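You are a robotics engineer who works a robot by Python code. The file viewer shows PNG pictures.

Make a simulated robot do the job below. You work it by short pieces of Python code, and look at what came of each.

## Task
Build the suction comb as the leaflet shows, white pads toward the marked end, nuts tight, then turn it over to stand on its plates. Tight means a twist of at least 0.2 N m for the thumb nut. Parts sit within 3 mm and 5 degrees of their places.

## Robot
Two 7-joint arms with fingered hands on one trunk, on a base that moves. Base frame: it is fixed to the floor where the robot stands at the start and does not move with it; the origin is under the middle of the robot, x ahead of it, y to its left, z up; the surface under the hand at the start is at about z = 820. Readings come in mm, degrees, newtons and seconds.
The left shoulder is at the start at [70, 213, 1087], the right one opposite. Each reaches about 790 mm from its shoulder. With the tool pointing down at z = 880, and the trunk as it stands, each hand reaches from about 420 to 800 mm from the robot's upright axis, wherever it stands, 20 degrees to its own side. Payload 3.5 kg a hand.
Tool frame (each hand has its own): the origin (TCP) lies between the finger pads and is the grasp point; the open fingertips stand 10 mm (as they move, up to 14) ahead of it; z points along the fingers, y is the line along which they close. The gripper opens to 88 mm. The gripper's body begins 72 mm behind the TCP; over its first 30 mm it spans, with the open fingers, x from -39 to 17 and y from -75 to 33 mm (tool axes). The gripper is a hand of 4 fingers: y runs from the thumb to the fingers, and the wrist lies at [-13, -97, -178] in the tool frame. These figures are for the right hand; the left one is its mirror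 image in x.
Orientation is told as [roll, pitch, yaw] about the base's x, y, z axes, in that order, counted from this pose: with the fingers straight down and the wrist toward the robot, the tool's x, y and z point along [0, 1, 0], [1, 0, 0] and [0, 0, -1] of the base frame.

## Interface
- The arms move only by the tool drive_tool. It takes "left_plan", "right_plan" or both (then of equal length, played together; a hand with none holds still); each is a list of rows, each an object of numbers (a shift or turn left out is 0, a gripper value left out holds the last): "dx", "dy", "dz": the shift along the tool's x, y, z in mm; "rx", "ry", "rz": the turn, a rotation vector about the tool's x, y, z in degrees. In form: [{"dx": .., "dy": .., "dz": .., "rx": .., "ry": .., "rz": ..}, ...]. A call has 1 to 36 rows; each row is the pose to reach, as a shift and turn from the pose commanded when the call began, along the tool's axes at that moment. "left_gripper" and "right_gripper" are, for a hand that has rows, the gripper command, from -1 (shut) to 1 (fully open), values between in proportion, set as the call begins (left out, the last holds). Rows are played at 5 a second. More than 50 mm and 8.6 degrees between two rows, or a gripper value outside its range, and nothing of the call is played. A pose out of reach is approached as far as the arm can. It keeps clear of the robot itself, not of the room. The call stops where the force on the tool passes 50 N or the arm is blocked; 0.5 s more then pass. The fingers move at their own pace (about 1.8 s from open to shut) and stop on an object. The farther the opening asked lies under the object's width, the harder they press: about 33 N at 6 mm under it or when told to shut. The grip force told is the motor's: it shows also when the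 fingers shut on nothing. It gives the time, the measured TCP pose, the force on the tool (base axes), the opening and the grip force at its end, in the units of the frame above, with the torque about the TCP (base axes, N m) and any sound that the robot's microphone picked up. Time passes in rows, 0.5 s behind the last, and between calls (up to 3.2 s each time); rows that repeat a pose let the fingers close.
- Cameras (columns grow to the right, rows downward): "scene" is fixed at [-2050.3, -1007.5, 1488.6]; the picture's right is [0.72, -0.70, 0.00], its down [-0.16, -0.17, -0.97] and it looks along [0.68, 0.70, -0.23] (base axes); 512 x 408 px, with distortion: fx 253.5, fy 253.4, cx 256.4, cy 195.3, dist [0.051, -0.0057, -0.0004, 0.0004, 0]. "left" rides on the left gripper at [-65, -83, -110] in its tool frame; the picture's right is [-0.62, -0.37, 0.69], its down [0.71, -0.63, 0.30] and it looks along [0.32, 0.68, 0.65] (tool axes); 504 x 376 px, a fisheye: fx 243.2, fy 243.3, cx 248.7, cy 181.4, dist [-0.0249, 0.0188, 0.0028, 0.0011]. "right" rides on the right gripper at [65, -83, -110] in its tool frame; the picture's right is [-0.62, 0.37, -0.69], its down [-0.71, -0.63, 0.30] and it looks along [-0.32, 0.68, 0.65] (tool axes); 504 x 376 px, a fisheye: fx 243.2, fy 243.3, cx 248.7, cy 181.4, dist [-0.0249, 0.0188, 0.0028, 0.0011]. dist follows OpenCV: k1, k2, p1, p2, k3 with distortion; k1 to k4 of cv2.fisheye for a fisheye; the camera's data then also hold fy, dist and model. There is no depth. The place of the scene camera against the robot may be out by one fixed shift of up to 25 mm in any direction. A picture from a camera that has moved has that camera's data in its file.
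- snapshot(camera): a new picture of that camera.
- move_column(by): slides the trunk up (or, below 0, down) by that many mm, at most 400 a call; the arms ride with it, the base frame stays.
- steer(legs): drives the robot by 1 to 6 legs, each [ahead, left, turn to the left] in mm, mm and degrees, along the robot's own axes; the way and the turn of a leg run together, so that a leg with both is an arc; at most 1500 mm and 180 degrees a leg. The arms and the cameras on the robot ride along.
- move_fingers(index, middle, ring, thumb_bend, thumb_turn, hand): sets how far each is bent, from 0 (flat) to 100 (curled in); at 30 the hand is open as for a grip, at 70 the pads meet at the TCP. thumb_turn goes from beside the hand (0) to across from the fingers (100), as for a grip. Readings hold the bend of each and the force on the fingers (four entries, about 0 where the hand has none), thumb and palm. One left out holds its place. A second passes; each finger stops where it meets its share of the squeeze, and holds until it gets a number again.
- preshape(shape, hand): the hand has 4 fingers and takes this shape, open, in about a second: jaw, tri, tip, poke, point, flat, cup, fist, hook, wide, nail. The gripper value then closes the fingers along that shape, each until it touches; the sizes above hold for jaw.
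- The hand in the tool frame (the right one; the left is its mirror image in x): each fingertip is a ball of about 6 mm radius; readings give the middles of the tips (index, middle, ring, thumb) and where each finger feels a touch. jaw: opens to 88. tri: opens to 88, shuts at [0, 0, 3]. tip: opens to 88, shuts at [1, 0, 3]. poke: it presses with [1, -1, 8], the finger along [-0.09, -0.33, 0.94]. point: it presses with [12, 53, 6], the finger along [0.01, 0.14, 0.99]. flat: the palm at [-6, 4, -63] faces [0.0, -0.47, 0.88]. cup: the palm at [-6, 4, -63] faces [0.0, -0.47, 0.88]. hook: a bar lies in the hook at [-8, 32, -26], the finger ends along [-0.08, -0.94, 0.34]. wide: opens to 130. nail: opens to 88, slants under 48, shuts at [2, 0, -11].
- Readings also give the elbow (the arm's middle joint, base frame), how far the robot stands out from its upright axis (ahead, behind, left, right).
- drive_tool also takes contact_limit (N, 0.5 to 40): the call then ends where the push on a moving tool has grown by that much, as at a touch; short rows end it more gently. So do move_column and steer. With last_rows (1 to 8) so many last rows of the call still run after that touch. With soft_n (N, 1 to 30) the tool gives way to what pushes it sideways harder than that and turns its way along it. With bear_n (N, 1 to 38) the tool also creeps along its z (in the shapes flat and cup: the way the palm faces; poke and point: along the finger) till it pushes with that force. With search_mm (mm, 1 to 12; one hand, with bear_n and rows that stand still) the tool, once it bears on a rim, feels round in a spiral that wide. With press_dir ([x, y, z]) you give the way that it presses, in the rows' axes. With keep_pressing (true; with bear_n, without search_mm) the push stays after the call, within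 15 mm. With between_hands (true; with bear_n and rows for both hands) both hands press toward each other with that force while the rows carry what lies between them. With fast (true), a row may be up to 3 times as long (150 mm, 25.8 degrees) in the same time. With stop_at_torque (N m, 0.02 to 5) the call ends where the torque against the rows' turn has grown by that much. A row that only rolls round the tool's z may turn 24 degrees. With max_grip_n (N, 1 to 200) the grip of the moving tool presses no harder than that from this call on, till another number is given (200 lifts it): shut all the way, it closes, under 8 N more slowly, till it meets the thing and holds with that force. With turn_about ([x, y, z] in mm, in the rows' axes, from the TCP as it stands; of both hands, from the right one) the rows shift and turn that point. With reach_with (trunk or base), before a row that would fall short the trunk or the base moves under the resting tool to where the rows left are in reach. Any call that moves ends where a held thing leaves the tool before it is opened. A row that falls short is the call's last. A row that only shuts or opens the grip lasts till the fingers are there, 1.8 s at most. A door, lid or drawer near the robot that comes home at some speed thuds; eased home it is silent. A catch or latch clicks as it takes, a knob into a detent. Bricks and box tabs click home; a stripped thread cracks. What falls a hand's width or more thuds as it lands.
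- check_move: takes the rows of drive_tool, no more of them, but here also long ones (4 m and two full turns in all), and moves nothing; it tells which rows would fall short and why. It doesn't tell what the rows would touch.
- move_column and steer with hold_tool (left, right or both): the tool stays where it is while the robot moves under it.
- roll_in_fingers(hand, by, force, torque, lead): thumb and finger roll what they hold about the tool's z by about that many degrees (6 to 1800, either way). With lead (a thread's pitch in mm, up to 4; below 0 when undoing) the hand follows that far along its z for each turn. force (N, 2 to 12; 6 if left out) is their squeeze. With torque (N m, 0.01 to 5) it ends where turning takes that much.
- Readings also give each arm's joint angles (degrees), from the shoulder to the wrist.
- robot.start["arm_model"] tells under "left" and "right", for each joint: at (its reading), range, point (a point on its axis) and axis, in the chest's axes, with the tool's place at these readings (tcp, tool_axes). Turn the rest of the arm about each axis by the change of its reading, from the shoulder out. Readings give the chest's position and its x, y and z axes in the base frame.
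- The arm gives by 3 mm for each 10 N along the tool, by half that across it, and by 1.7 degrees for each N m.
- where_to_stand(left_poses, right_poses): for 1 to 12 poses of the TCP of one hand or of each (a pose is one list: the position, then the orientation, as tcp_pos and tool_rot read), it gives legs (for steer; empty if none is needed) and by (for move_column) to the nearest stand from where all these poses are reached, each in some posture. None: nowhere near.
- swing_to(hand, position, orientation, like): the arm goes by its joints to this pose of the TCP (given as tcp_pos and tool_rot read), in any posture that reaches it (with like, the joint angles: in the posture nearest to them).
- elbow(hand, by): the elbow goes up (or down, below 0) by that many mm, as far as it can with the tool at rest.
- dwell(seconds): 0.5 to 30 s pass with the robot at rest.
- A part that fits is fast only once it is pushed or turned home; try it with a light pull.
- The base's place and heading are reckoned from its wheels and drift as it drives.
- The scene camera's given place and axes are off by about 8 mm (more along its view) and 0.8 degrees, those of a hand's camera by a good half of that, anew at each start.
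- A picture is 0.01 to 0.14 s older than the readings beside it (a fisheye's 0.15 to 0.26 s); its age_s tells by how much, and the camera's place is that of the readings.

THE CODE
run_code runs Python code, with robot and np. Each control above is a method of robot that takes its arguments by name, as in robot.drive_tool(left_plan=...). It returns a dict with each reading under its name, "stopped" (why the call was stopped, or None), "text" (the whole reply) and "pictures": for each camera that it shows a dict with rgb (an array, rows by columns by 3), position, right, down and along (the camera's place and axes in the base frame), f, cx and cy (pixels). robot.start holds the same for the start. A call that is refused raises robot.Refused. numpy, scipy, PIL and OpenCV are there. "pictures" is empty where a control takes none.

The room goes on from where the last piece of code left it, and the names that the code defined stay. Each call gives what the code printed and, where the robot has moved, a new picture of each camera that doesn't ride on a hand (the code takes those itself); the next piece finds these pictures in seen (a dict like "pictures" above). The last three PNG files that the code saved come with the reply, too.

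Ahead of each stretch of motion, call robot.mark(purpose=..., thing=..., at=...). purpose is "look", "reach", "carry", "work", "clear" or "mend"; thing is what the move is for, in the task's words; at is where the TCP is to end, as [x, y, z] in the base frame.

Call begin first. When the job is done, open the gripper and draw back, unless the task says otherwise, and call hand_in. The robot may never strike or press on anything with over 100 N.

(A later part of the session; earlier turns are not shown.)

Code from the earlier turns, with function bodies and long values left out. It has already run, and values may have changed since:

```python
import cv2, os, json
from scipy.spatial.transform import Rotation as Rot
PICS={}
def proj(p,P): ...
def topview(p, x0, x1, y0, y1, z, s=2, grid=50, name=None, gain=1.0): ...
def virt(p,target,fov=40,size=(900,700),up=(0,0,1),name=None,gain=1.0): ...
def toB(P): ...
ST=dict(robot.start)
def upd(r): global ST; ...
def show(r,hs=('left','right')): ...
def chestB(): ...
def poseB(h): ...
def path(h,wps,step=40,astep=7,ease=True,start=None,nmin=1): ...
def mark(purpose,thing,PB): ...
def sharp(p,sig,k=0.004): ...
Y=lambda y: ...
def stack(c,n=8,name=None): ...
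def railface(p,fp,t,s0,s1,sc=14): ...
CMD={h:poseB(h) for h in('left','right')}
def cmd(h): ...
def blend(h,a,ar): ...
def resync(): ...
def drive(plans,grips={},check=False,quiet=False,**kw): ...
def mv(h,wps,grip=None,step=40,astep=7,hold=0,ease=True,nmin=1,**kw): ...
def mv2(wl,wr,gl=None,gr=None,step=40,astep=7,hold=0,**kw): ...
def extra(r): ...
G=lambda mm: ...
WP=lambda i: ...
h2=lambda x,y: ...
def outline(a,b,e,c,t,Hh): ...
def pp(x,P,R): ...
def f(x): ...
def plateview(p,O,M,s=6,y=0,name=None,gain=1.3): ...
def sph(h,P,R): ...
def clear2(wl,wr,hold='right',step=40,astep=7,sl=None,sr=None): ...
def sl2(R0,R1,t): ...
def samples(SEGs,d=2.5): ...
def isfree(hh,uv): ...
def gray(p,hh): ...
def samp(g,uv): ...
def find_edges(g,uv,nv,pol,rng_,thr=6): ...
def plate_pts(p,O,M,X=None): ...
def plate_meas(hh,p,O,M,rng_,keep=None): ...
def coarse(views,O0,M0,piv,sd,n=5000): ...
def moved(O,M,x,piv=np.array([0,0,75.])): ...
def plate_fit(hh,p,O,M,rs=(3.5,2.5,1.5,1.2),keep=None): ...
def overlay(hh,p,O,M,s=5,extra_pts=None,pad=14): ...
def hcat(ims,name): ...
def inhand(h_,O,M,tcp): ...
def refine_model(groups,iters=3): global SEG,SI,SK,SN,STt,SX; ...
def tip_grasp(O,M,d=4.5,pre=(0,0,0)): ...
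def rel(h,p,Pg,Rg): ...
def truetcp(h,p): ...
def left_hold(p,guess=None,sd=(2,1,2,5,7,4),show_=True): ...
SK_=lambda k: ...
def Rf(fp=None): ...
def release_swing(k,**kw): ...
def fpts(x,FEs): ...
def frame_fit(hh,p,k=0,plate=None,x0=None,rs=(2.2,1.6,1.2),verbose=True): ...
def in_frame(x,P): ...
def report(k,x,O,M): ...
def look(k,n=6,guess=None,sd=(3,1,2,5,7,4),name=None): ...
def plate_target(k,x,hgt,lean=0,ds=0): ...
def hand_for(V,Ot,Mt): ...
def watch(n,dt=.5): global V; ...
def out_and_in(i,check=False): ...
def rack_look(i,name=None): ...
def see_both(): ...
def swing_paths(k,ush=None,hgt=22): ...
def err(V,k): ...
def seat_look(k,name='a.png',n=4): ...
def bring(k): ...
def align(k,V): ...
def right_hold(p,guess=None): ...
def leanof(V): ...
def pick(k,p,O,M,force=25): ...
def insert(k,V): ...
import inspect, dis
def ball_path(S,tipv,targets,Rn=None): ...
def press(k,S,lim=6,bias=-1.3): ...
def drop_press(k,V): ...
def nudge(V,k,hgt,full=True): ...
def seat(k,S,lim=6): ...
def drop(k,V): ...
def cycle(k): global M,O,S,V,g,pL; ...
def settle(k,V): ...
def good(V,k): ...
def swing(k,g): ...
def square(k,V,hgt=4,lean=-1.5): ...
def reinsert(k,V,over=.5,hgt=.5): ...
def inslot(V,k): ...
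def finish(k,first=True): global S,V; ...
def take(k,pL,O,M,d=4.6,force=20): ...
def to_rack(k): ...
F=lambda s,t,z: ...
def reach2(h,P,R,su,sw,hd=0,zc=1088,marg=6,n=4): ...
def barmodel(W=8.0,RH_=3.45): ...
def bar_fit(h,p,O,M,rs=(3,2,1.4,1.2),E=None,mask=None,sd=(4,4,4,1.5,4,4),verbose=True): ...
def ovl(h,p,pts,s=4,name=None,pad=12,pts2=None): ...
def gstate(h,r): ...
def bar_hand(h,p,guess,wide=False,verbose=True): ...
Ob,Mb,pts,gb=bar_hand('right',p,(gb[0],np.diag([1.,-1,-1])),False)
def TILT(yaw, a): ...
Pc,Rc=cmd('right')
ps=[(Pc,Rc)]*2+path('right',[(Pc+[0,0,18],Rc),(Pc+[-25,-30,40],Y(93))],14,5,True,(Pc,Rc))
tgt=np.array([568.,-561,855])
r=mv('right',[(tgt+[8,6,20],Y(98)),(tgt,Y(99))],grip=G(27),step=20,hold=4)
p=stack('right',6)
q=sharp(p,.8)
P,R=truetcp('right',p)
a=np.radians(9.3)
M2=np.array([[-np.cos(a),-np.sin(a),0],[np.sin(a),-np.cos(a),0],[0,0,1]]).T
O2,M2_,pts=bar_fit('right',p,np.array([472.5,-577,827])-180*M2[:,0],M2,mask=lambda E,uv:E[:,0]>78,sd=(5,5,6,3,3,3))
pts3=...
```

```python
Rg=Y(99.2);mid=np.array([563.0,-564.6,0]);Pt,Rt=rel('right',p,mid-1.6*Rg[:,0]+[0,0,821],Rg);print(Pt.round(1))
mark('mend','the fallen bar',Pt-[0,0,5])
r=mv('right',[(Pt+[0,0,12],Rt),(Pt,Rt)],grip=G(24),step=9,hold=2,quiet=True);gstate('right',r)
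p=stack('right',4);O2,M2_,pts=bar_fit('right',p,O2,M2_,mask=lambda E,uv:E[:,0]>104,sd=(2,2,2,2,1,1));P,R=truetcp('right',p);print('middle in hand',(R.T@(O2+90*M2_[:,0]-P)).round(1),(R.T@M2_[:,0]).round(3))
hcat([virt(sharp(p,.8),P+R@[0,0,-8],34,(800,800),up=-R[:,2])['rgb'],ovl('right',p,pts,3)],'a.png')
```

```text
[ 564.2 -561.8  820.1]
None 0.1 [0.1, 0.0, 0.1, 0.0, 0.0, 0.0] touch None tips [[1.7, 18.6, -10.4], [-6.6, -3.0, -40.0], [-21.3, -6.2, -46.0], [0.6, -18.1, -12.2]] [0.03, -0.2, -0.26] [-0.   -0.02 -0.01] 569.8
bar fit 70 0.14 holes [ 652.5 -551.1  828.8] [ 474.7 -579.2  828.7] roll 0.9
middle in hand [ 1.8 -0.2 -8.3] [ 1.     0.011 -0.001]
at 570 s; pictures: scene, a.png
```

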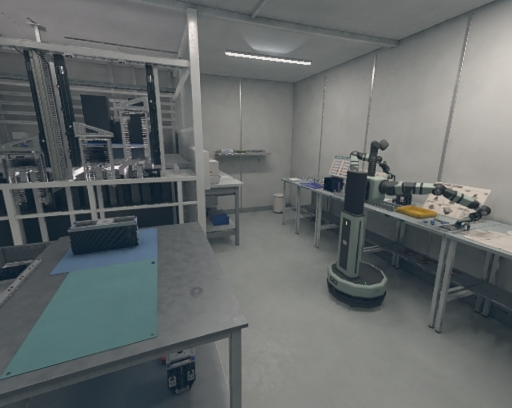

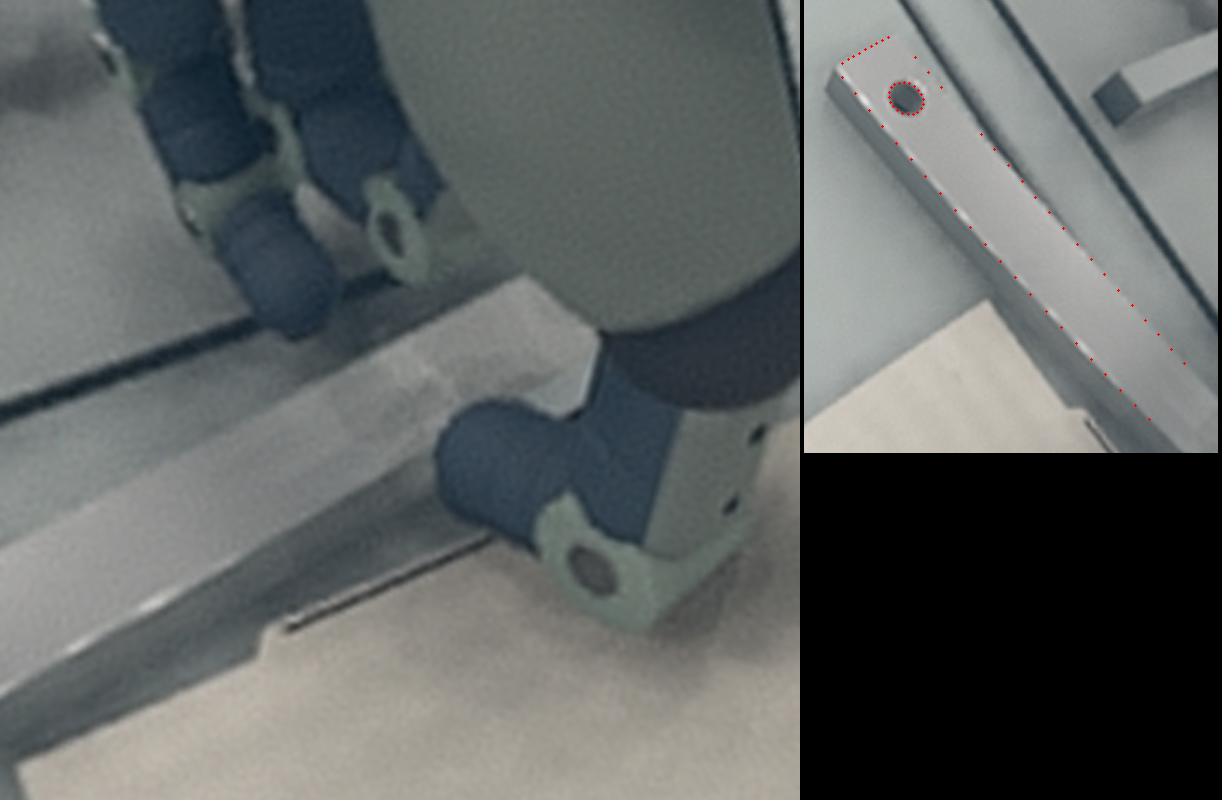

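```python
Pc,Rc=cmd('right')
r=drive({'right':[(Pc,Rc)]*5},bear_n=3,quiet=True);print(poseB('right')[0].round(1));gstate('right',r)
Pc,Rc=cmd('right')
r=drive({'right':[(Pc,Rc)]*3},{'right':-1},bear_n=3,max_grip_n=6,quiet=True);print(poseB('right')[0].round(1),r['right_opening']);gstate('right',r)
assert r['right_finger forces'][0]>2.5 and r['right_opening']>8
Pc,Rc=cmd('right');mark('mend','the fallen bar',Pc+[0,0,14])
r=drive({'right':[(Pc+[0,0,z],Rc) for z in(3,8,13,14,14,14)]},quiet=True);gstate('right',r)
p=stack('right',4);P,R=truetcp('right',p);O2,M2_,pts=bar_fit('right',p,P+R@[-88,0,-13],R@np.diag([1.,-1,-1]),rs=(6,4,2.5,1.5,1.2),mask=lambda E,uv:E[:,0]>104,sd=(2,2,3,6,4,3));print('middle in hand',(R.T@(O2+90*M2_[:,0]-P)).round(1),(R.T@M2_[:,0]).round(3))
hcat([virt(sharp(p,.8),P+R@[0,0,-8],34,(800,800),up=-R[:,2])['rgb'],ovl('right',p,pts,3,pad=30)],'a.png')
```

```text
[ 564.9 -561.9  817.3]
None 0.1 [0.5, 0.0, 0.1, 0.0, 2.5, 0.1] touch [[0.7, 23.7, -7.0], None, None, [2.4, -18.6, -6.2]] tips [[1.7, 18.6, -10.4], [-6.6, -3.0, -40.0], [-21.3, -6.2, -46.0], [2.5, -18.7, -11.7]] [-0.11, -0.06, 0.87] [-0.05 -0.03 -0.02] 571.1
[ 564.2 -563.5  816.1] 12.5
None 5.9 [6.6, 0.0, 0.1, 0.0, 5.6, 0.0] touch [[1.5, 6.0, -8.9], None, None, [0.7, -10.2, -11.1]] tips [[2.9, 10.5, -11.7], [-6.8, -2.7, -46.2], [-21.4, -5.9, -52.2], [2.0, -13.6, -12.5]] [-0.2, -0.8, 4.12] [0.06 0.   0.  ] 572.9
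None 5.6 [5.7, 0.0, 0.0, 0.1, 5.7, 0.0] touch [[0.3, 6.1, -8.5], None, None, [0.1, -10.5, -9.7]] tips [[2.1, 10.4, -10.0], [-6.6, -2.3, -49.3], [-20.6, -4.7, -54.9], [2.0, -13.6, -12.5]] [0.1, 0.07, -1.08] [0.01 0.01 0.  ] 574.3
bar fit 70 0.15 holes [ 652.4 -551.2  841.2] [ 474.7 -579.8  840. ] roll 0.8
middle in hand [  2.4  -0.6 -12. ] [1.    0.008 0.006]
at 574 s; pictures: scene, a.png
```

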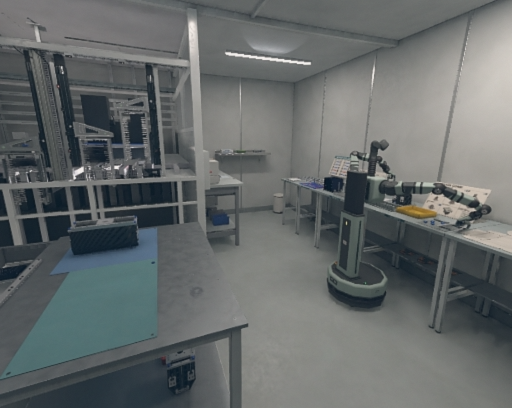

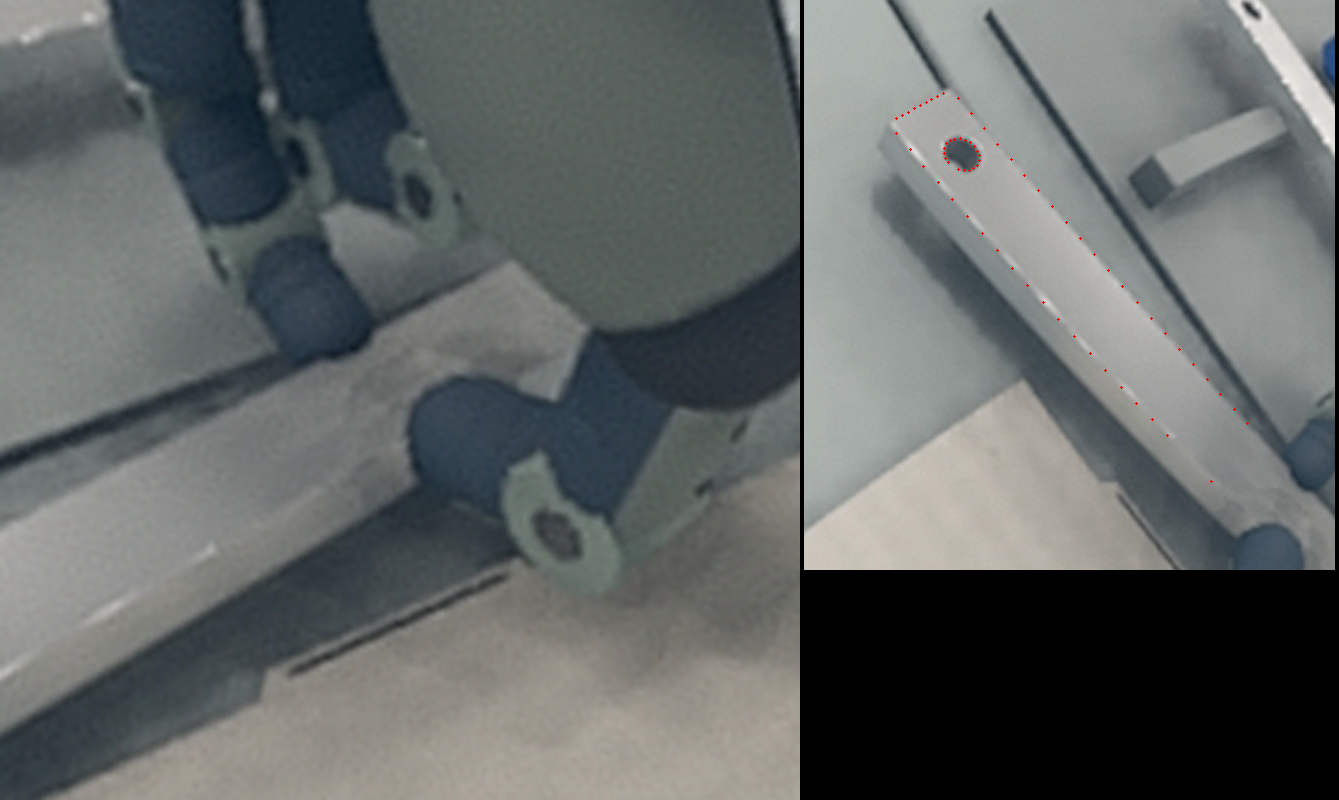

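```python
Rg=Y(89.6);Pt,Rt=rel('right',p,np.array([553.7,-518.5,848.6])-Rg@[2.4,-.6,-12],Rg);Pc,Rc=cmd('right');print(Pc.round(1),Pt.round(1))
mark('mend','the fallen bar',Pt)
r=mv('right',[(Pc+[0,2,15],Rc),(Pc*[.5,.5,0]+Pt*[.5,.5,1]+[0,0,11],sl2(Rc,Rt,.5)),(Pt+[0,0,7],Rt),(Pt-[0,0,.8],Rt)],step=7,astep=1.5,hold=2,quiet=True);gstate('right',r)
p=stack('right',4);P,R=truetcp('right',p);O2,M2_,pts=bar_fit('right',p,P+R@[-87.6,-.6,-12],R@np.diag([1.,-1,-1]),rs=(5,4,2.5,1.5,1.2),mask=lambda E,uv:E[:,0]>104,sd=(2,2,2,6,4,3))
hcat([ovl('right',p,pts,4,pad=60)],'a.png')
```

```text
[ 564.7 -562.9  830.2] [ 555.  -516.3  838.1]
None 6.1 [5.7, 0.1, 0.1, 0.0, 5.6, 0.0] touch [[1.1, 5.6, -8.0], None, None, [-0.2, -9.1, -8.1]] tips [[2.1, 10.4, -10.0], [-6.6, -2.3, -49.3], [-20.6, -4.7, -54.9], [2.0, -13.6, -12.5]] [0.68, 0.04, -1.03] [0.02 0.02 0.01] 577.2
bar fit 73 0.12 holes [ 642.9 -519.   849. ] [ 462.9 -516.2  847.9] roll 0.3
at 577 s; pictures: scene, a.png
```

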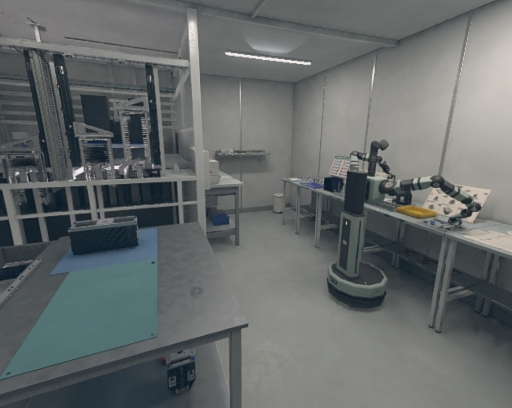

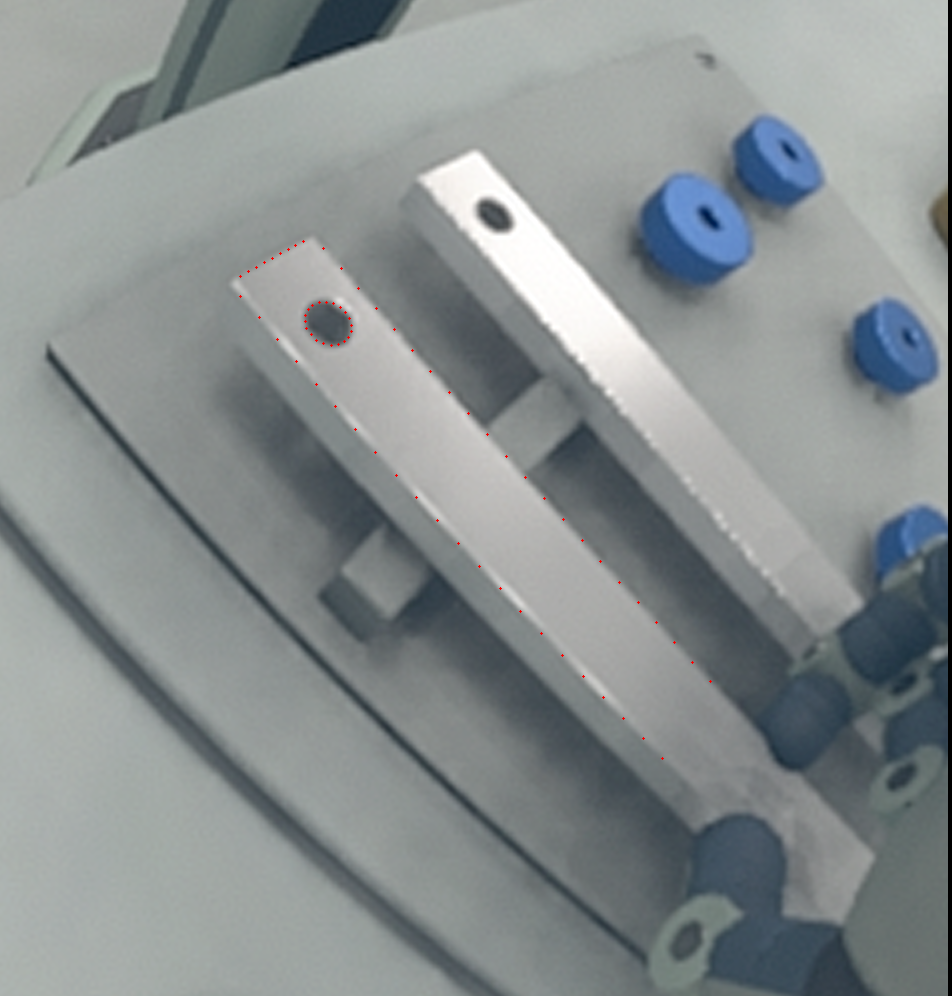

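```python
Pc,Rc=cmd('right');mark('clear','the fallen bar',Pc+[0,0,35])
hov=np.array([645.,-474,888])
ps=[(Pc-[0,0,.7],Rc)]*2+path('right',[(Pc+[0,0,24],Rc),(Pc*.5+hov*.5+[0,0,18],Y(90)),(hov,Y(90))],20,5,True,(Pc,Rc))
r=drive({'right':ps},{'right':G(26)},quiet=True);print(r['stopped'])
r=upd(robot.preshape(shape='tip',hand='right'));r=upd(robot.preshape(shape='tip',hand='left'));print(r['left_fingertips'],r['right_fingertips'])
def stand():
    x,y,hd=ST['robot x, y, heading'];return toB([x,y,0])[:2],hd+22.3
def goto(su,sw,hd=0,**kw):
    """drive so that the robot's axis stands at (su,sw) of the bench frame with this heading"""
    c,h0=stand();d=np.array([su,sw])-c;turn=hd-h0;a=np.radians(h0+turn/2);sc=1 if abs(turn)<.01 else np.radians(turn/2)/np.sin(np.radians(turn/2))
    leg=[float(sc*(d[0]*np.cos(a)+d[1]*np.sin(a))),float(sc*(-d[0]*np.sin(a)+d[1]*np.cos(a))),float(turn)]
    r=upd(robot.steer(legs=[leg],**kw));resync();print('leg',np.round(leg,1),'->',np.round(stand()[0],1),round(stand()[1],1),r['stopped'],chestB()[0].round(1),r['time_s']);return r
print(stand(),chestB()[0]);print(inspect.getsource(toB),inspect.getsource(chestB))
```

```text
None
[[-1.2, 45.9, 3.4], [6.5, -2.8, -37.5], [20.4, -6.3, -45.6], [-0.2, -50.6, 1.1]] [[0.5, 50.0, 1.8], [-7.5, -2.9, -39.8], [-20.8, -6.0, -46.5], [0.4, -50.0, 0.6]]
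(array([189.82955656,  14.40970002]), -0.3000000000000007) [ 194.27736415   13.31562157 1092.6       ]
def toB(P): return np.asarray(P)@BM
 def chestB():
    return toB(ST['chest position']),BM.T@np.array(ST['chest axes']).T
at 582 s; pictures: scene
```

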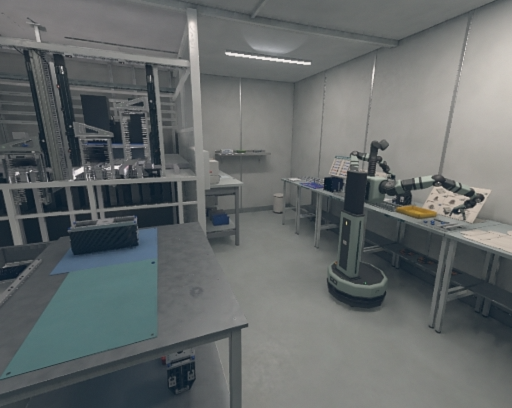

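```python
mark('reach','the first bar',[645,-474,888])
r=goto(166,-255,0,hold_tool='right');show(r)
Pl,Rl=cmd('left');Rn=TILT(-90,20);tl=np.array([467.,-474,846])-Rn[:,2]*42
wl=[(np.array([560,-270,1010.]),sl2(Rl,Rn,.55)),(tl-Rn[:,2]*40+[0,25,0],Rn),(tl,Rn)];wr=[(np.array([645.,-474,886]),Y(90))]
print(clear2(wl,wr,None)[0]);print(mv2(wl,wr,check=True))
```

```text
leg [ -23.1 -269.5    0.3] -> [ 169.  -252.1] -0.3 None [ 173.  -251.7 1093.8] 588.6
t 588.6 stopped None
left B [ 647.   -89.8 1062.2] rpyB [  0.3  -0.1 -15. ] F [ 0.9  0.8 -1.1] T [-0.01  0.03  0.  ] open 82.2 grip 0.0 q [159.4, 36.1, 44.0, 118.0, 47.7, -14.1, -25.2]
right B [ 648.2 -471.5  888.7] rpyB [ 0.1 -0.2 89.8] F [ 0.4 -0.5 -0.3] T [-0.01 -0.01  0.02] open 76.4 grip 0.1 q [132.6, 41.4, 23.7, 97.5, 12.5, -46.1, -109.4]
[315 283 252 221 193 167 143 126 116 117 119 114 115 109 107]
every row is in reach
True
at 589 s; pictures: scene
```

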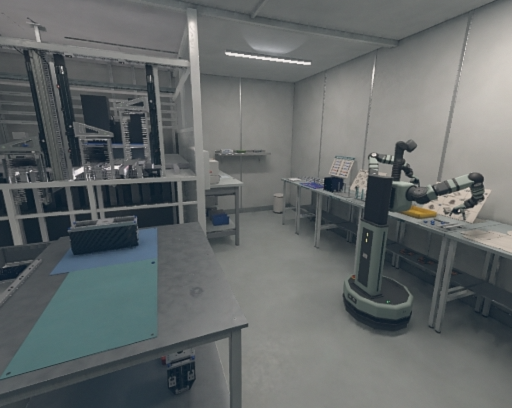

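```python
mark('reach','the first bar',tl)
r=mv2(wl,wr,gl=G(27),gr=G(27),hold=2);print(r['left_fingertips'],r['right_fingertips'])
pr=stack('right',6);pl_=stack('left',6)
hcat([topview(sharp(pr,.8),430,680,-550,-420,848,3.6,20),topview(sharp(pl_,.5),430,680,-550,-420,848,3.6,20),cv2.resize(sharp(pl_,.5)['rgb'],None,fx=1.5,fy=1.5)],'a.png')
```

```text
t 593.6 stopped None
left B [ 453.5 -474.7  885.4] rpyB [ 20.1  -0.1 -89.7] F [-0.6 -0.5  0.1] T [ 0.03 -0.02 -0.02] open 26.7 grip 0.1 q [121.8, -19.3, 76.5, 110.9, 40.9, 19.2, -53.8]
right B [ 646.2 -475.3  885.6] rpyB [ 0.1 -0.2 89.8] F [-0.2  0.9 -0.4] T [-0.   -0.02 -0.01] open 26.8 grip 0.1 q [132.7, 41.8, 23.2, 98.1, 12.5, -45.7, -109.8]
[[-0.3, 19.9, 3.2], [8.3, -3.1, -40.3], [20.4, -6.3, -45.6], [-0.3, -20.1, 4.0]] [[1.0, 19.4, 4.3], [-6.9, -2.6, -38.8], [-20.8, -6.0, -46.5], [0.2, -20.6, 1.9]]
at 594 s; pictures: scene, a.png
```

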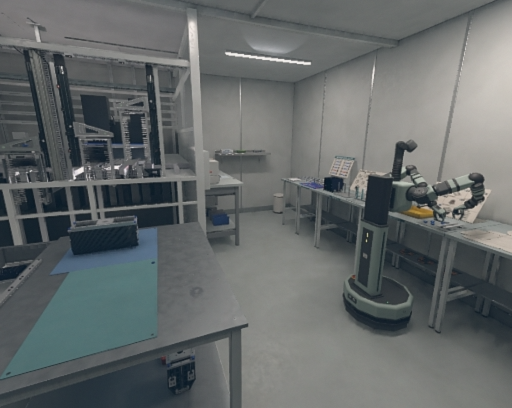

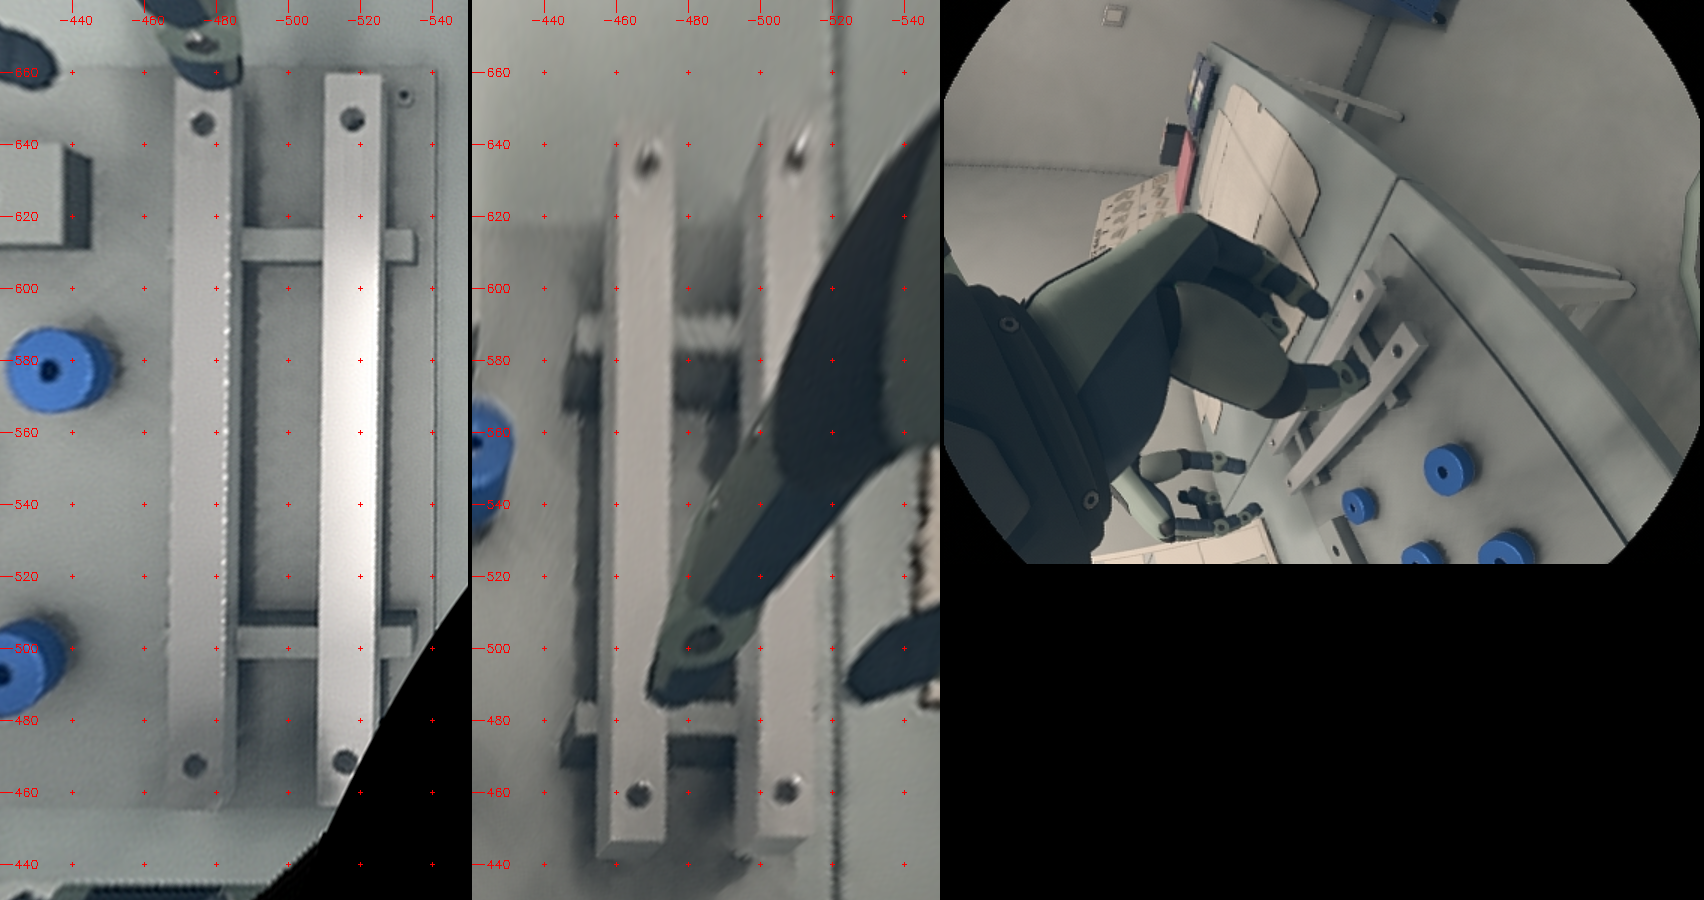

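```python
MF=np.diag([-1.,-1,1]);MN=np.eye(3)
def notfing(h,p,O,M,clear=7):
    """mask for bar points that the hand's own thumb or fingers hide"""
    a=p['rgb'].astype(np.float32).mean(2);dark=cv2.morphologyEx((a<np.percentile(a,50)*.62).astype(np.uint8),cv2.MORPH_OPEN,np.ones((9,9),np.uint8));dark=cv2.dilate(dark,np.ones((clear,clear),np.uint8))
    return lambda E,uv: dark[np.clip(uv[:,1].round().astype(int),0,375),np.clip(uv[:,0].round().astype(int),0,503)]==0
Or,Mr,ptr=bar_fit('right',pr,np.array([645.5,-476.3,847]),MF@Rot.from_euler('z',-.7,degrees=True).as_matrix(),mask=lambda E,uv:E[:,0]>-6,sd=(3,3,3,1,.6,2))
Ol,Ml,ptl=bar_fit('left',pl_,np.array([461.5,-467.5,845.5]),MN@Rot.from_euler('z',-.7,degrees=True).as_matrix(),mask=lambda E,uv:((E[:,0]<20)|(E[:,0]>60)|(E[:,1]>0)),sd=(3,3,3,1,.6,2))
hcat([ovl('right',pr,ptr,3),ovl('left',pl_,ptl,5)],'a.png')
def end_grasp(h,O,M,R,inb,depth=4.8):
    """TCP that puts the ball centres 'inb' inboard of the hole and 'depth' under the top"""
    t=np.array(ST[h+'_fingertips']);ball=np.array([(t[0,0]+t[3,0])/2,(t[0,1]+t[3,1])/2,3.1]);return O+M[:,0]*inb-[0,0,depth]-R@ball
yaw=np.degrees(np.arctan2(Ml[1,0],Ml[0,0]));print(yaw)
Rr_=Y(90+yaw);Rl_=Rot.from_euler('z',yaw,degrees=True).as_matrix()@TILT(-90,20)
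Tr=rel('right',pr,end_grasp('right',Or,Mr,Rr_,-1),Rr_);Tl=rel('left',pl_,end_grasp('left',Ol,Ml,Rl_,4.5),Rl_);print(Tr[0].round(1),Tl[0].round(1))
mark('reach','the first bar',Tr[0])
r=mv2([(Tl[0]+[-4,0,17],Tl[1]),Tl],[(Tr[0]+[0,0,17],Tr[1]),Tr],step=10,hold=3,quiet=True);print(r['stopped'],r.get('left_touch'),r.get('right_touch'))
def bar_look(h,O,M,n=4,sd=(2,2,2,3,2,2),rs=(3.5,2.5,1.6,1.2)):
    p=stack(h,n);O,M,pts=bar_fit(h,p,O,M,rs=rs,mask=notfing(h,p,O,M),sd=sd);P,R=truetcp(h,p);t=np.array(ST[h+'_fingertips'])[[0,3]]
    print('  balls on the bar',((P+t@R.T-O)@M).round(1).tolist());return dict(p=p,O=O,M=M,pts=pts,g=(R.T@(O-P),R.T@M))
Br=bar_look('right',Or,Mr);Bl=bar_look('left',Ol,Ml)
hcat([ovl('right',Br['p'],Br['pts'],3),ovl('left',Bl['p'],Bl['pts'],5)],'b.png')
```

```text
bar fit 143 0.14 holes [ 646.2 -475.5  846.6] [ 466.2 -473.4  846.7] roll 1.8
bar fit 143 0.11 holes [ 461.5 -468.1  845.1] [ 641.4 -470.5  844.9] roll 1.8
-0.7632499627930311
[ 649.4 -471.4  846.3] [ 463.1 -468.6  842.5]
None None None
bar fit 142 0.13 holes [ 645.8 -473.6  846.4] [ 465.8 -471.5  846.2] roll 1.5
  balls on the bar [[-1.1, -19.8, -5.6], [-2.0, 20.2, -4.1]]
bar fit 116 0.14 holes [ 460.4 -468.5  845.1] [ 640.4 -471.3  844.5] roll 0.7
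  balls on the bar [[4.5, -20.3, -3.7], [4.9, 19.7, -5.0]]
at 596 s; pictures: scene, a.png, b.png
```

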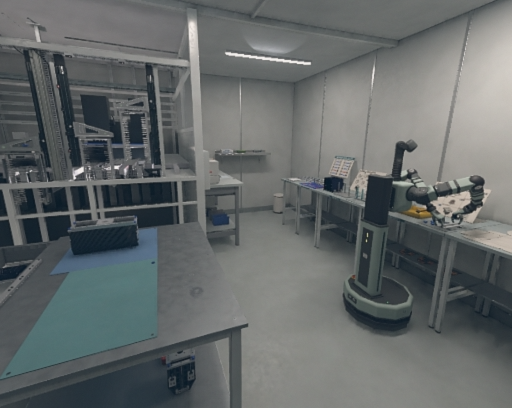

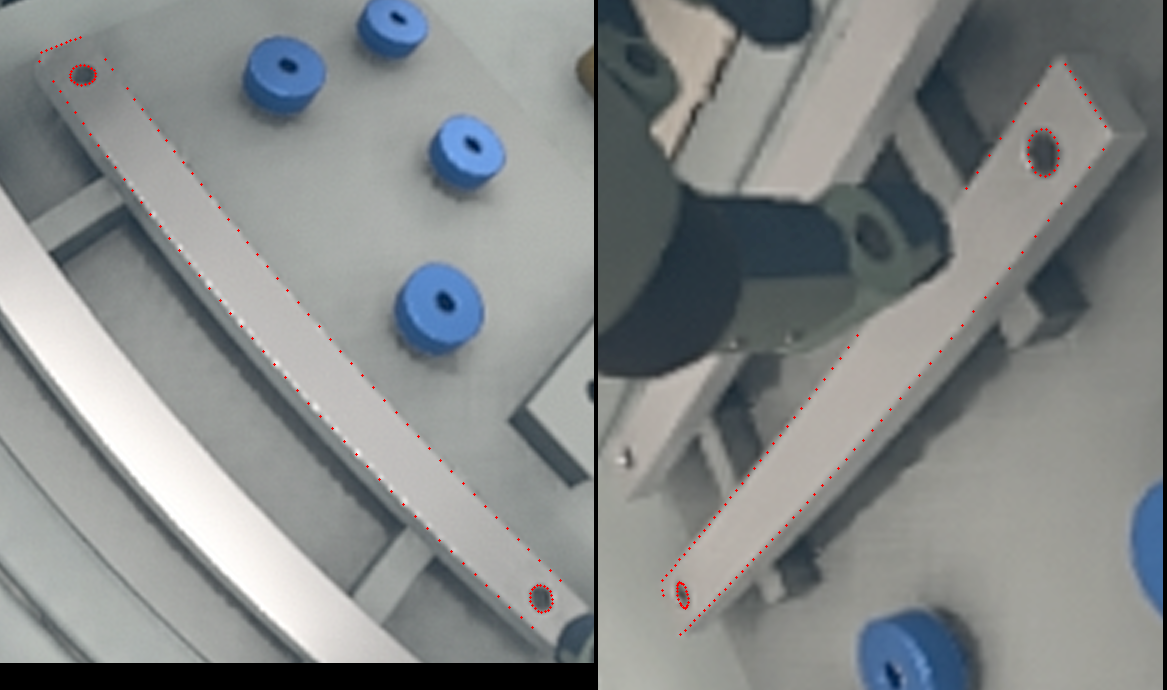

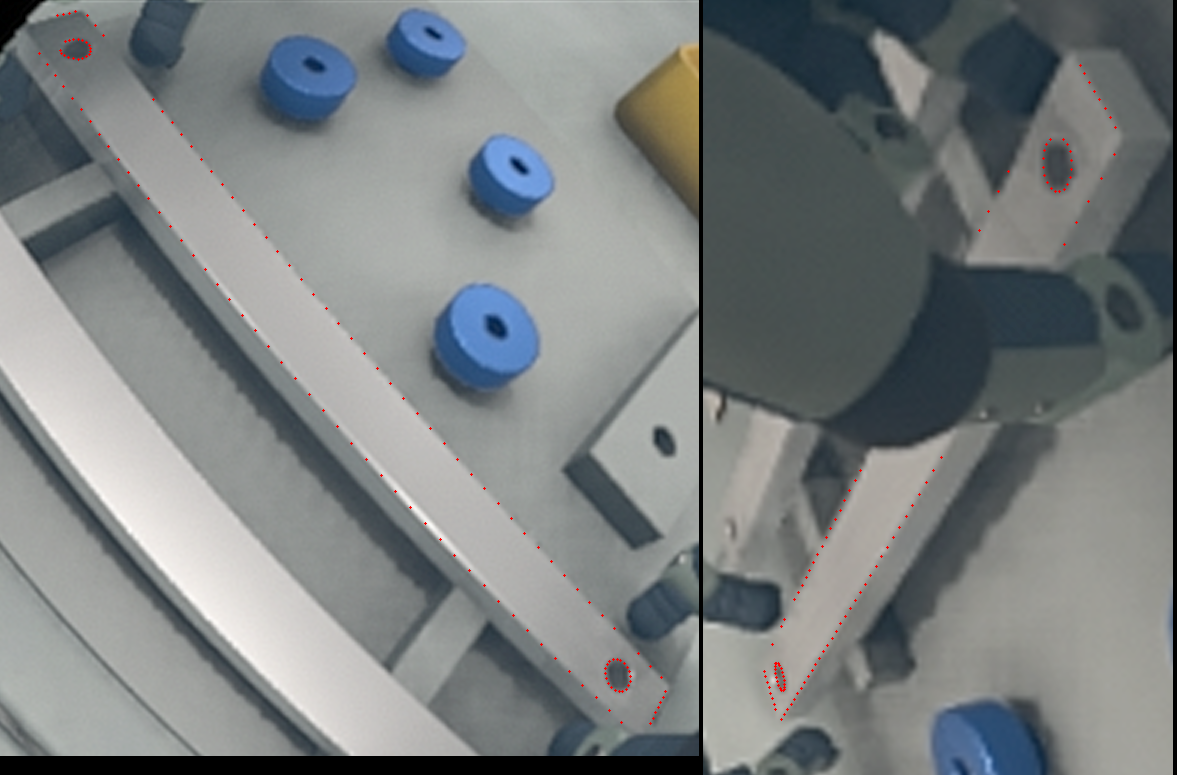

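```python
L_,R_=cmd('left'),cmd('right')
r=drive({'left':[L_]*4,'right':[R_]*4},{'left':-1,'right':-1},max_grip_n=6,quiet=True);gstate('left',r);gstate('right',r)
assert r['left_finger forces'][0]>2.5 and r['right_finger forces'][0]>2.5
mark('carry','the first bar',R_[0]+[0,0,25])
zs=(2,6,12,18,23,25,25,25)
r=drive({'left':[(L_[0]+[0,0,z],L_[1]) for z in zs],'right':[(R_[0]+[0,0,z],R_[1]) for z in zs]},max_grip_n=8,quiet=True);gstate('left',r);gstate('right',r)
def held_look(h,B,n=4):
    p=stack(h,n);P,R=truetcp(h,p);O,M,pts=bar_fit(h,p,P+R@B['g'][0],R@B['g'][1],rs=(4,2.5,1.6,1.2),mask=notfing(h,p,None,None),sd=(2,2,2,5,2,2));t=np.array(ST[h+'_fingertips'])[[0,3]]
    print('  balls on the bar',((P+t@R.T-O)@M).round(1).tolist());return dict(p=p,O=O,M=M,pts=pts,g=(R.T@(O-P),R.T@M))
Br=held_look('right',Br);Bl=held_look('left',Bl)
hcat([ovl('right',Br['p'],Br['pts'],3),ovl('left',Bl['p'],Bl['pts'],5)],'b.png')
```

```text
None 6.1 [5.1, 0.0, 0.0, 0.0, 5.2, 0.0] touch [[-0.6, 7.7, 4.1], None, None, [-0.1, -8.9, 2.3]] tips [[-1.2, 10.9, 3.8], [7.9, -2.8, -48.1], [21.0, -5.0, -53.2], [-0.5, -12.3, 2.0]] [0.15, -0.14, 0.08] [ 0.02 -0.01 -0.03] 597.6
None 6.3 [5.2, 0.0, 0.0, 0.0, 5.2, 0.1] touch [[0.7, 7.4, 4.2], None, None, [-0.2, -8.6, 2.0]] tips [[-0.7, 9.6, 4.0], [-6.7, -3.2, -48.6], [-21.2, -5.2, -53.8], [0.2, -14.3, 1.6]] [-0.05, 0.19, 0.22] [-0.03  0.02 -0.01] 597.6
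None 7.5 [7.6, 0.1, 0.1, 0.0, 7.7, 0.0] touch [[-1.9, 6.4, 3.2], None, None, [0.5, -9.3, 2.8]] tips [[-1.7, 11.1, 2.1], [6.8, -2.9, -49.7], [20.8, -3.7, -54.3], [-0.2, -12.4, 2.7]] [0.92, 0.27, -0.45] [0.04 0.01 0.  ] 599.3
None 8.2 [7.6, 0.0, 0.1, 0.0, 7.7, 0.1] touch [[1.5, 6.5, 3.9], None, None, [0.3, -8.5, 2.7]] tips [[1.1, 10.2, 3.9], [-7.0, -2.8, -48.8], [-20.5, -4.2, -55.1], [1.1, -14.0, 2.4]] [-0.41, 0.31, -0.5] [-0.    0.01  0.03] 599.3
bar fit 102 0.16 holes [ 647.7 -474.7  870. ] [ 467.7 -470.1  869.6] roll 0.6
  balls on the bar [[-0.3, -10.6, -4.3], [-0.7, 13.6, -2.9]]
bar fit 99 0.22 holes [ 463.  -468.2  867.2] [ 642.9 -472.6  867.6] roll 1.2
  balls on the bar [[1.6, -12.2, -1.7], [2.9, 11.3, -2.2]]
at 599 s; pictures: scene, b.png
```

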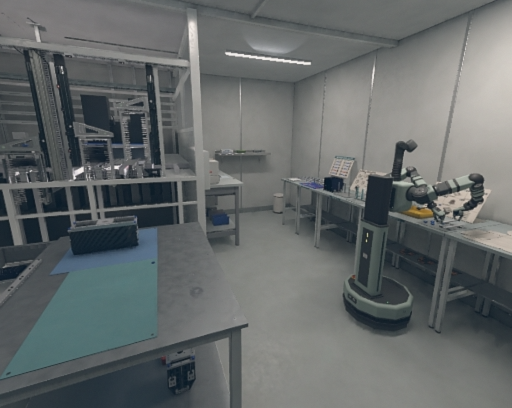

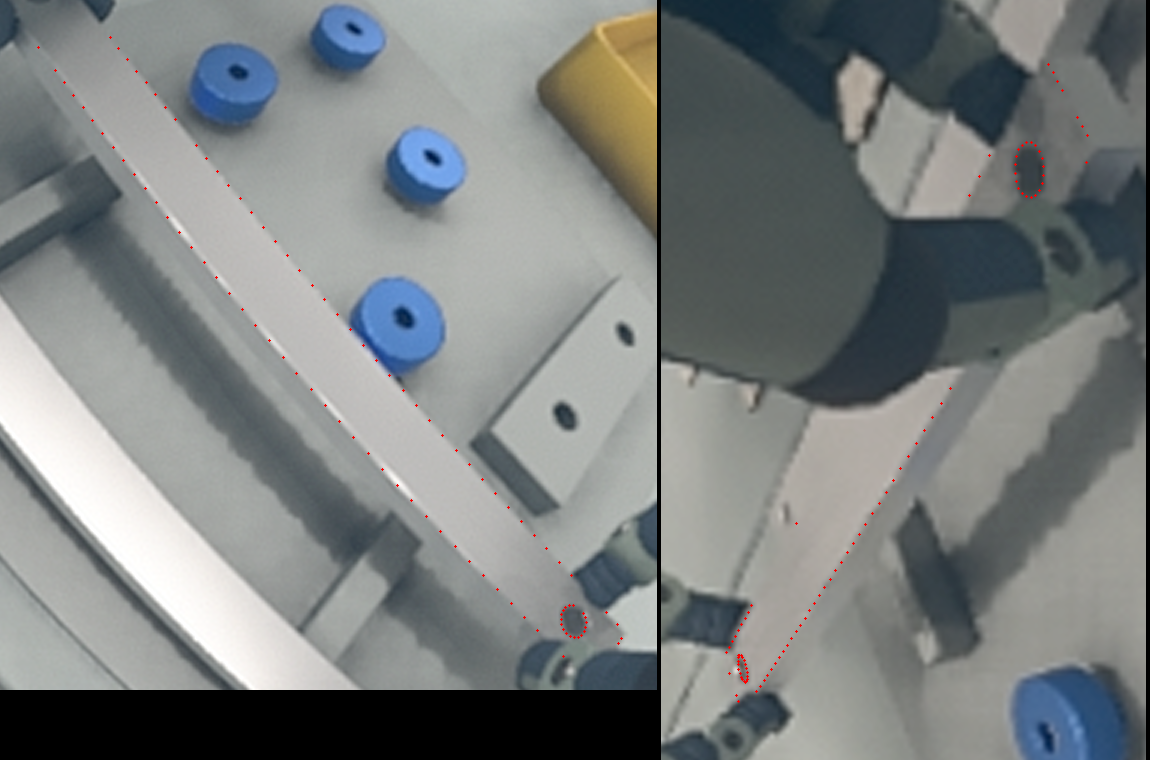

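```python
ims=[]
for h,B in(('left',Bl),('right',Br)):
    p=stack(h,10);P,R=truetcp(h,p);q=sharp(p,.5 if h=='left' else .8);v=virt(q,P+R@[0,0,2],20,(760,760),up=(0,0,1),gain=1.6);im=np.ascontiguousarray(v['rgb'])
    O,M=P+R@B['g'][0],R@B['g'][1]
    for z in(0,-8):
        c=np.array([[40,8,z],[-12.5,8,z],[-12.5,-8,z],[40,-8,z]])@M.T+O;uv=proj(v,c)
        for a,b in zip(uv[:-1],uv[1:]): cv2.line(im,tuple(int(x) for x in a),tuple(int(x) for x in b),(255,0,0) if z==0 else (255,200,0),1)
    for t in np.array(ST[h+'_fingertips'])[[0,3]]:
        c=P+R@t;uv=proj(v,c);cv2.circle(im,tuple(int(x) for x in uv),int(5*v['f']/np.linalg.norm(c-v['position'])),(0,255,0),1)
    ims.append(im);print(h,B['g'][0].round(1))
hcat(ims,'a.png')
```

```text
left [-2.4 -1.  -0.2]
right [ 1.6 -0.4 -0.5]
at 599 s; pictures: a.png
```

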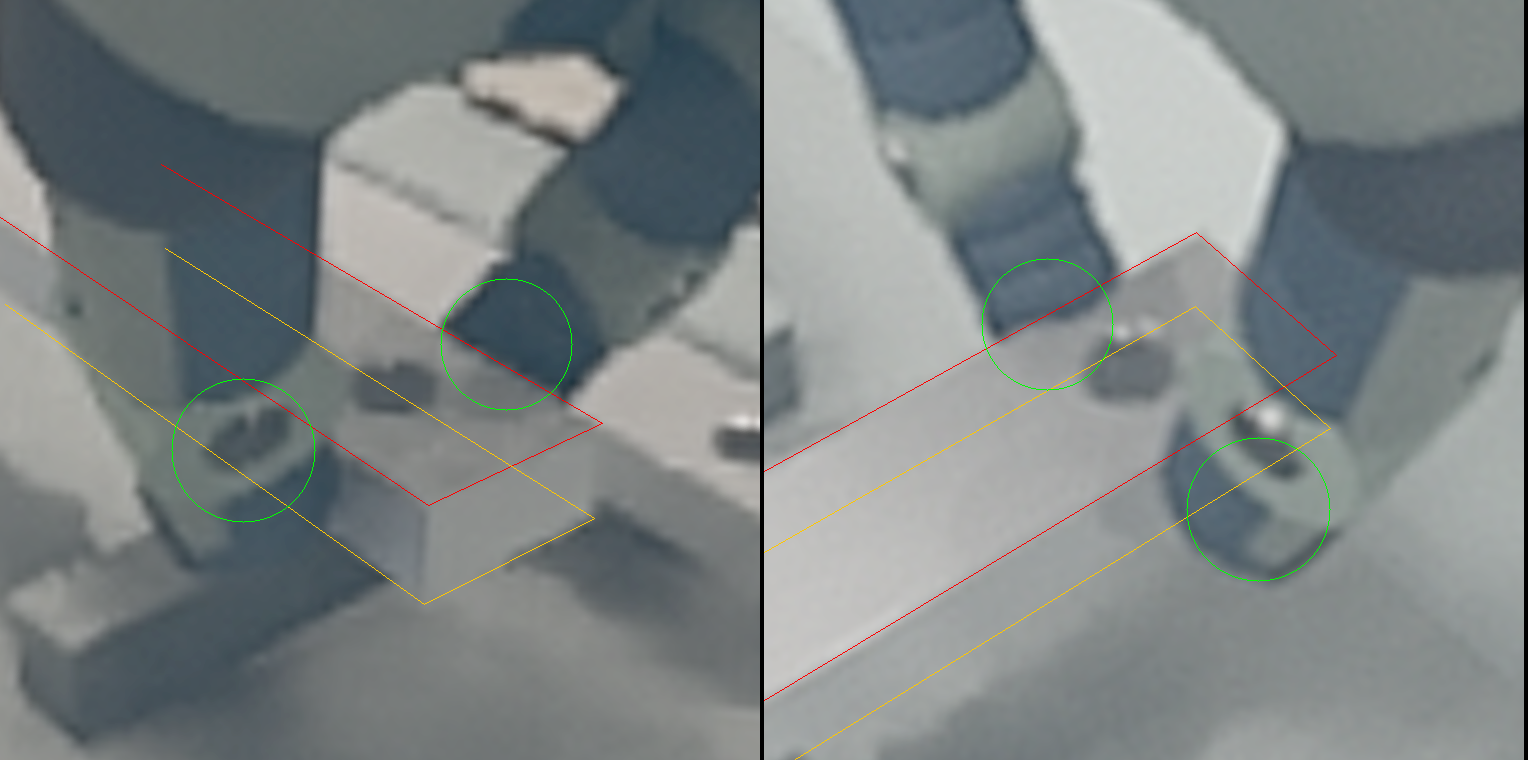

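```python
def both(dws,step=20,hold=0,check=False,ease=True,**kw):
    """carry what both hands hold: dws are shifts (and optional turns about z, deg) of the pair from where it is now"""
    L_,R_=cmd('left'),cmd('right');c=(L_[0]+R_[0])/2
    wps=[(c+np.array(d[:3],float),Rot.from_euler('z',d[3] if len(d)>3 else 0,degrees=True).as_matrix()) for d in dws]
    ps=path('left',wps,step,2,ease,(c,np.eye(3)));ps+=[ps[-1]]*hold
    pl={h:[(P+Q@(X[0]-c),Q@X[1]) for P,Q in ps] for h,X in(('left',L_),('right',R_))}
    return drive(pl,check=check,quiet=True,**kw)
def brief(r): print(r['stopped'],[(h,toB(r[h+'_wrist_force']).round(1).tolist(),r[h+'_finger forces'][0],r[h+'_opening']) for h in('left','right')],r['time_s'])
mark('carry','the first bar',F(90,-73,880))
r=both([(0,0,45)],step=14);brief(r)
keep={h:(cmd(h)[0]-poseB(h)[0]) for h in CMD}
r=goto(258,-28,0);brief(r)
Br=held_look('right',Br);Bl=held_look('left',Bl);print(cmd('left')[0].round(1),cmd('right')[0].round(1))
hcat([cv2.resize(sharp(B['p'],.6)['rgb'],None,fx=1.6,fy=1.6) for B in(Bl,Br)],'a.png')
```

```text
None [('left', [1.4, 0.9, 0.2], 7.8, 11.7), ('right', [-1.8, 0.4, -0.1], 7.7, 9.8)] 600.8
leg [ 88.4 224.3   0.3] -> [261.7 -28.4] 0.0 None [ 261.   -28.5 1093. ] 603.0
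None [('left', [1.4, 0.2, -0.8], 7.9, 11.8), ('right', [-2.1, 0.9, 0.2], 8.0, 10.6)] 603.0
bar fit 109 0.1 holes [ 735.7 -248.3  915.6] [ 555.7 -246.5  915.4] roll 0.5
  balls on the bar [[-1.5, -11.1, -5.5], [-2.1, 11.8, -3.9]]
bar fit 102 0.18 holes [ 553.7 -243.1  911.2] [ 733.7 -244.3  912.5] roll 1.3
  balls on the bar [[0.1, -11.0, -0.7], [1.2, 12.6, -0.3]]
[ 553.5 -243.4  914.5] [ 737.8 -245.3  916.3]
at 603 s; pictures: scene, a.png
```

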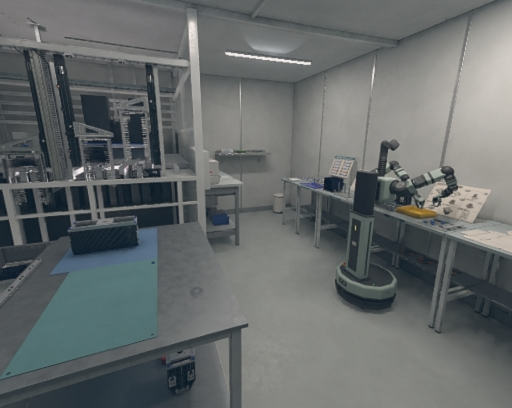

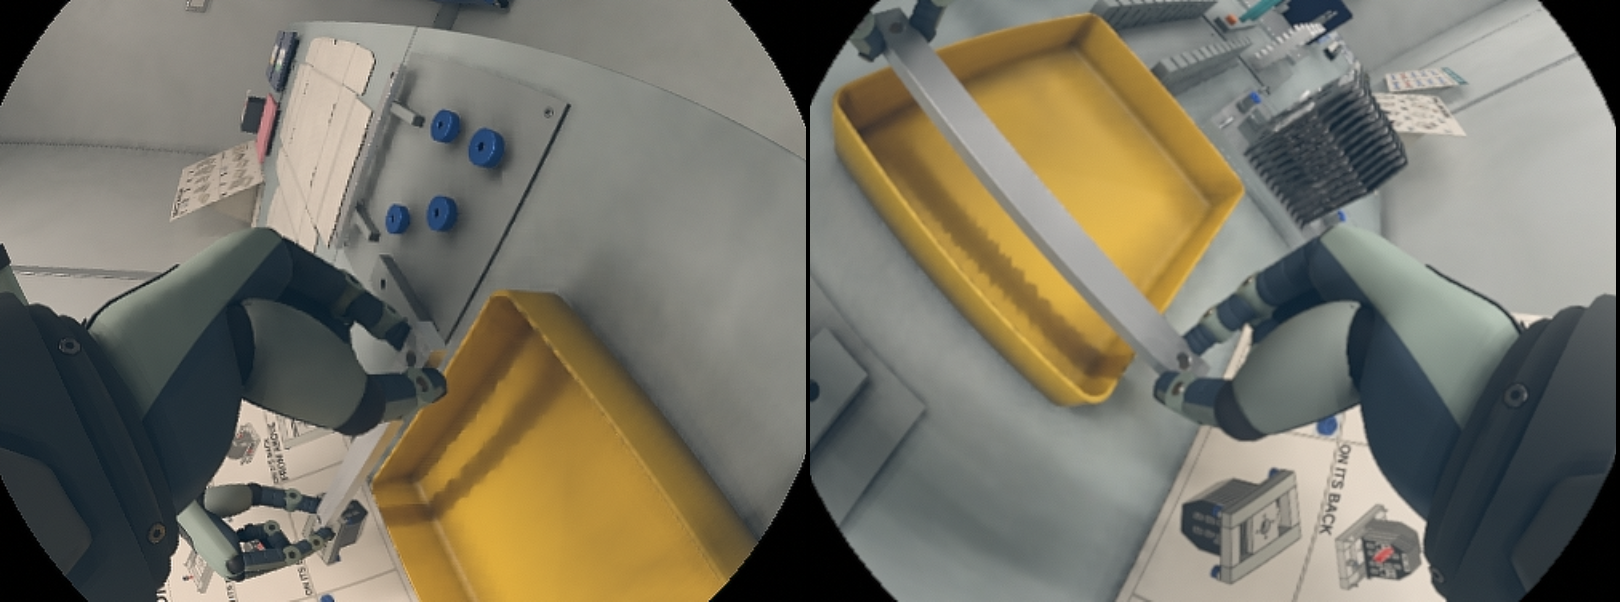

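```python
def pinch_view(h,B,n=8,size=620):
    p=stack(h,n);P,R=truetcp(h,p);q=sharp(p,.5 if h=='left' else .8);v=virt(q,P+R@[0,0,2],20,(size,size),up=(0,0,1),gain=1.6);im=np.ascontiguousarray(v['rgb'])
    O,M=P+R@B['g'][0],R@B['g'][1]
    for z in(0,-8):
        c=np.array([[40,8,z],[-12.5,8,z],[-12.5,-8,z],[40,-8,z]])@M.T+O;uv=proj(v,c)
        for a,b in zip(uv[:-1],uv[1:]): cv2.line(im,tuple(int(x) for x in a),tuple(int(x) for x in b),(255,0,0) if z==0 else (255,200,0),1)
    return im
p=stack('right',8);q=sharp(p,.8)
hcat([pinch_view('left',Bl,size=760),virt(q,Br['O']+178*Br['M'][:,0],16,(760,760),gain=1.4)['rgb']],'a.png')
topview(q,650,900,-20,120,841.5,4,20,'b.png')
print(Bl['g'][0],ST['left_fingertips'],ST['left_touch'])
```

```text
[-1.47887653  0.11593911  1.12510508] [[-1.7, 11.1, 2.1], [6.8, -2.9, -49.7], [20.8, -3.7, -54.3], [-0.3, -12.5, 1.5]] [[-1.3, 8.0, 3.0], None, None, [-0.7, -8.6, 2.2]]
at 603 s; pictures: a.png, b.png
```

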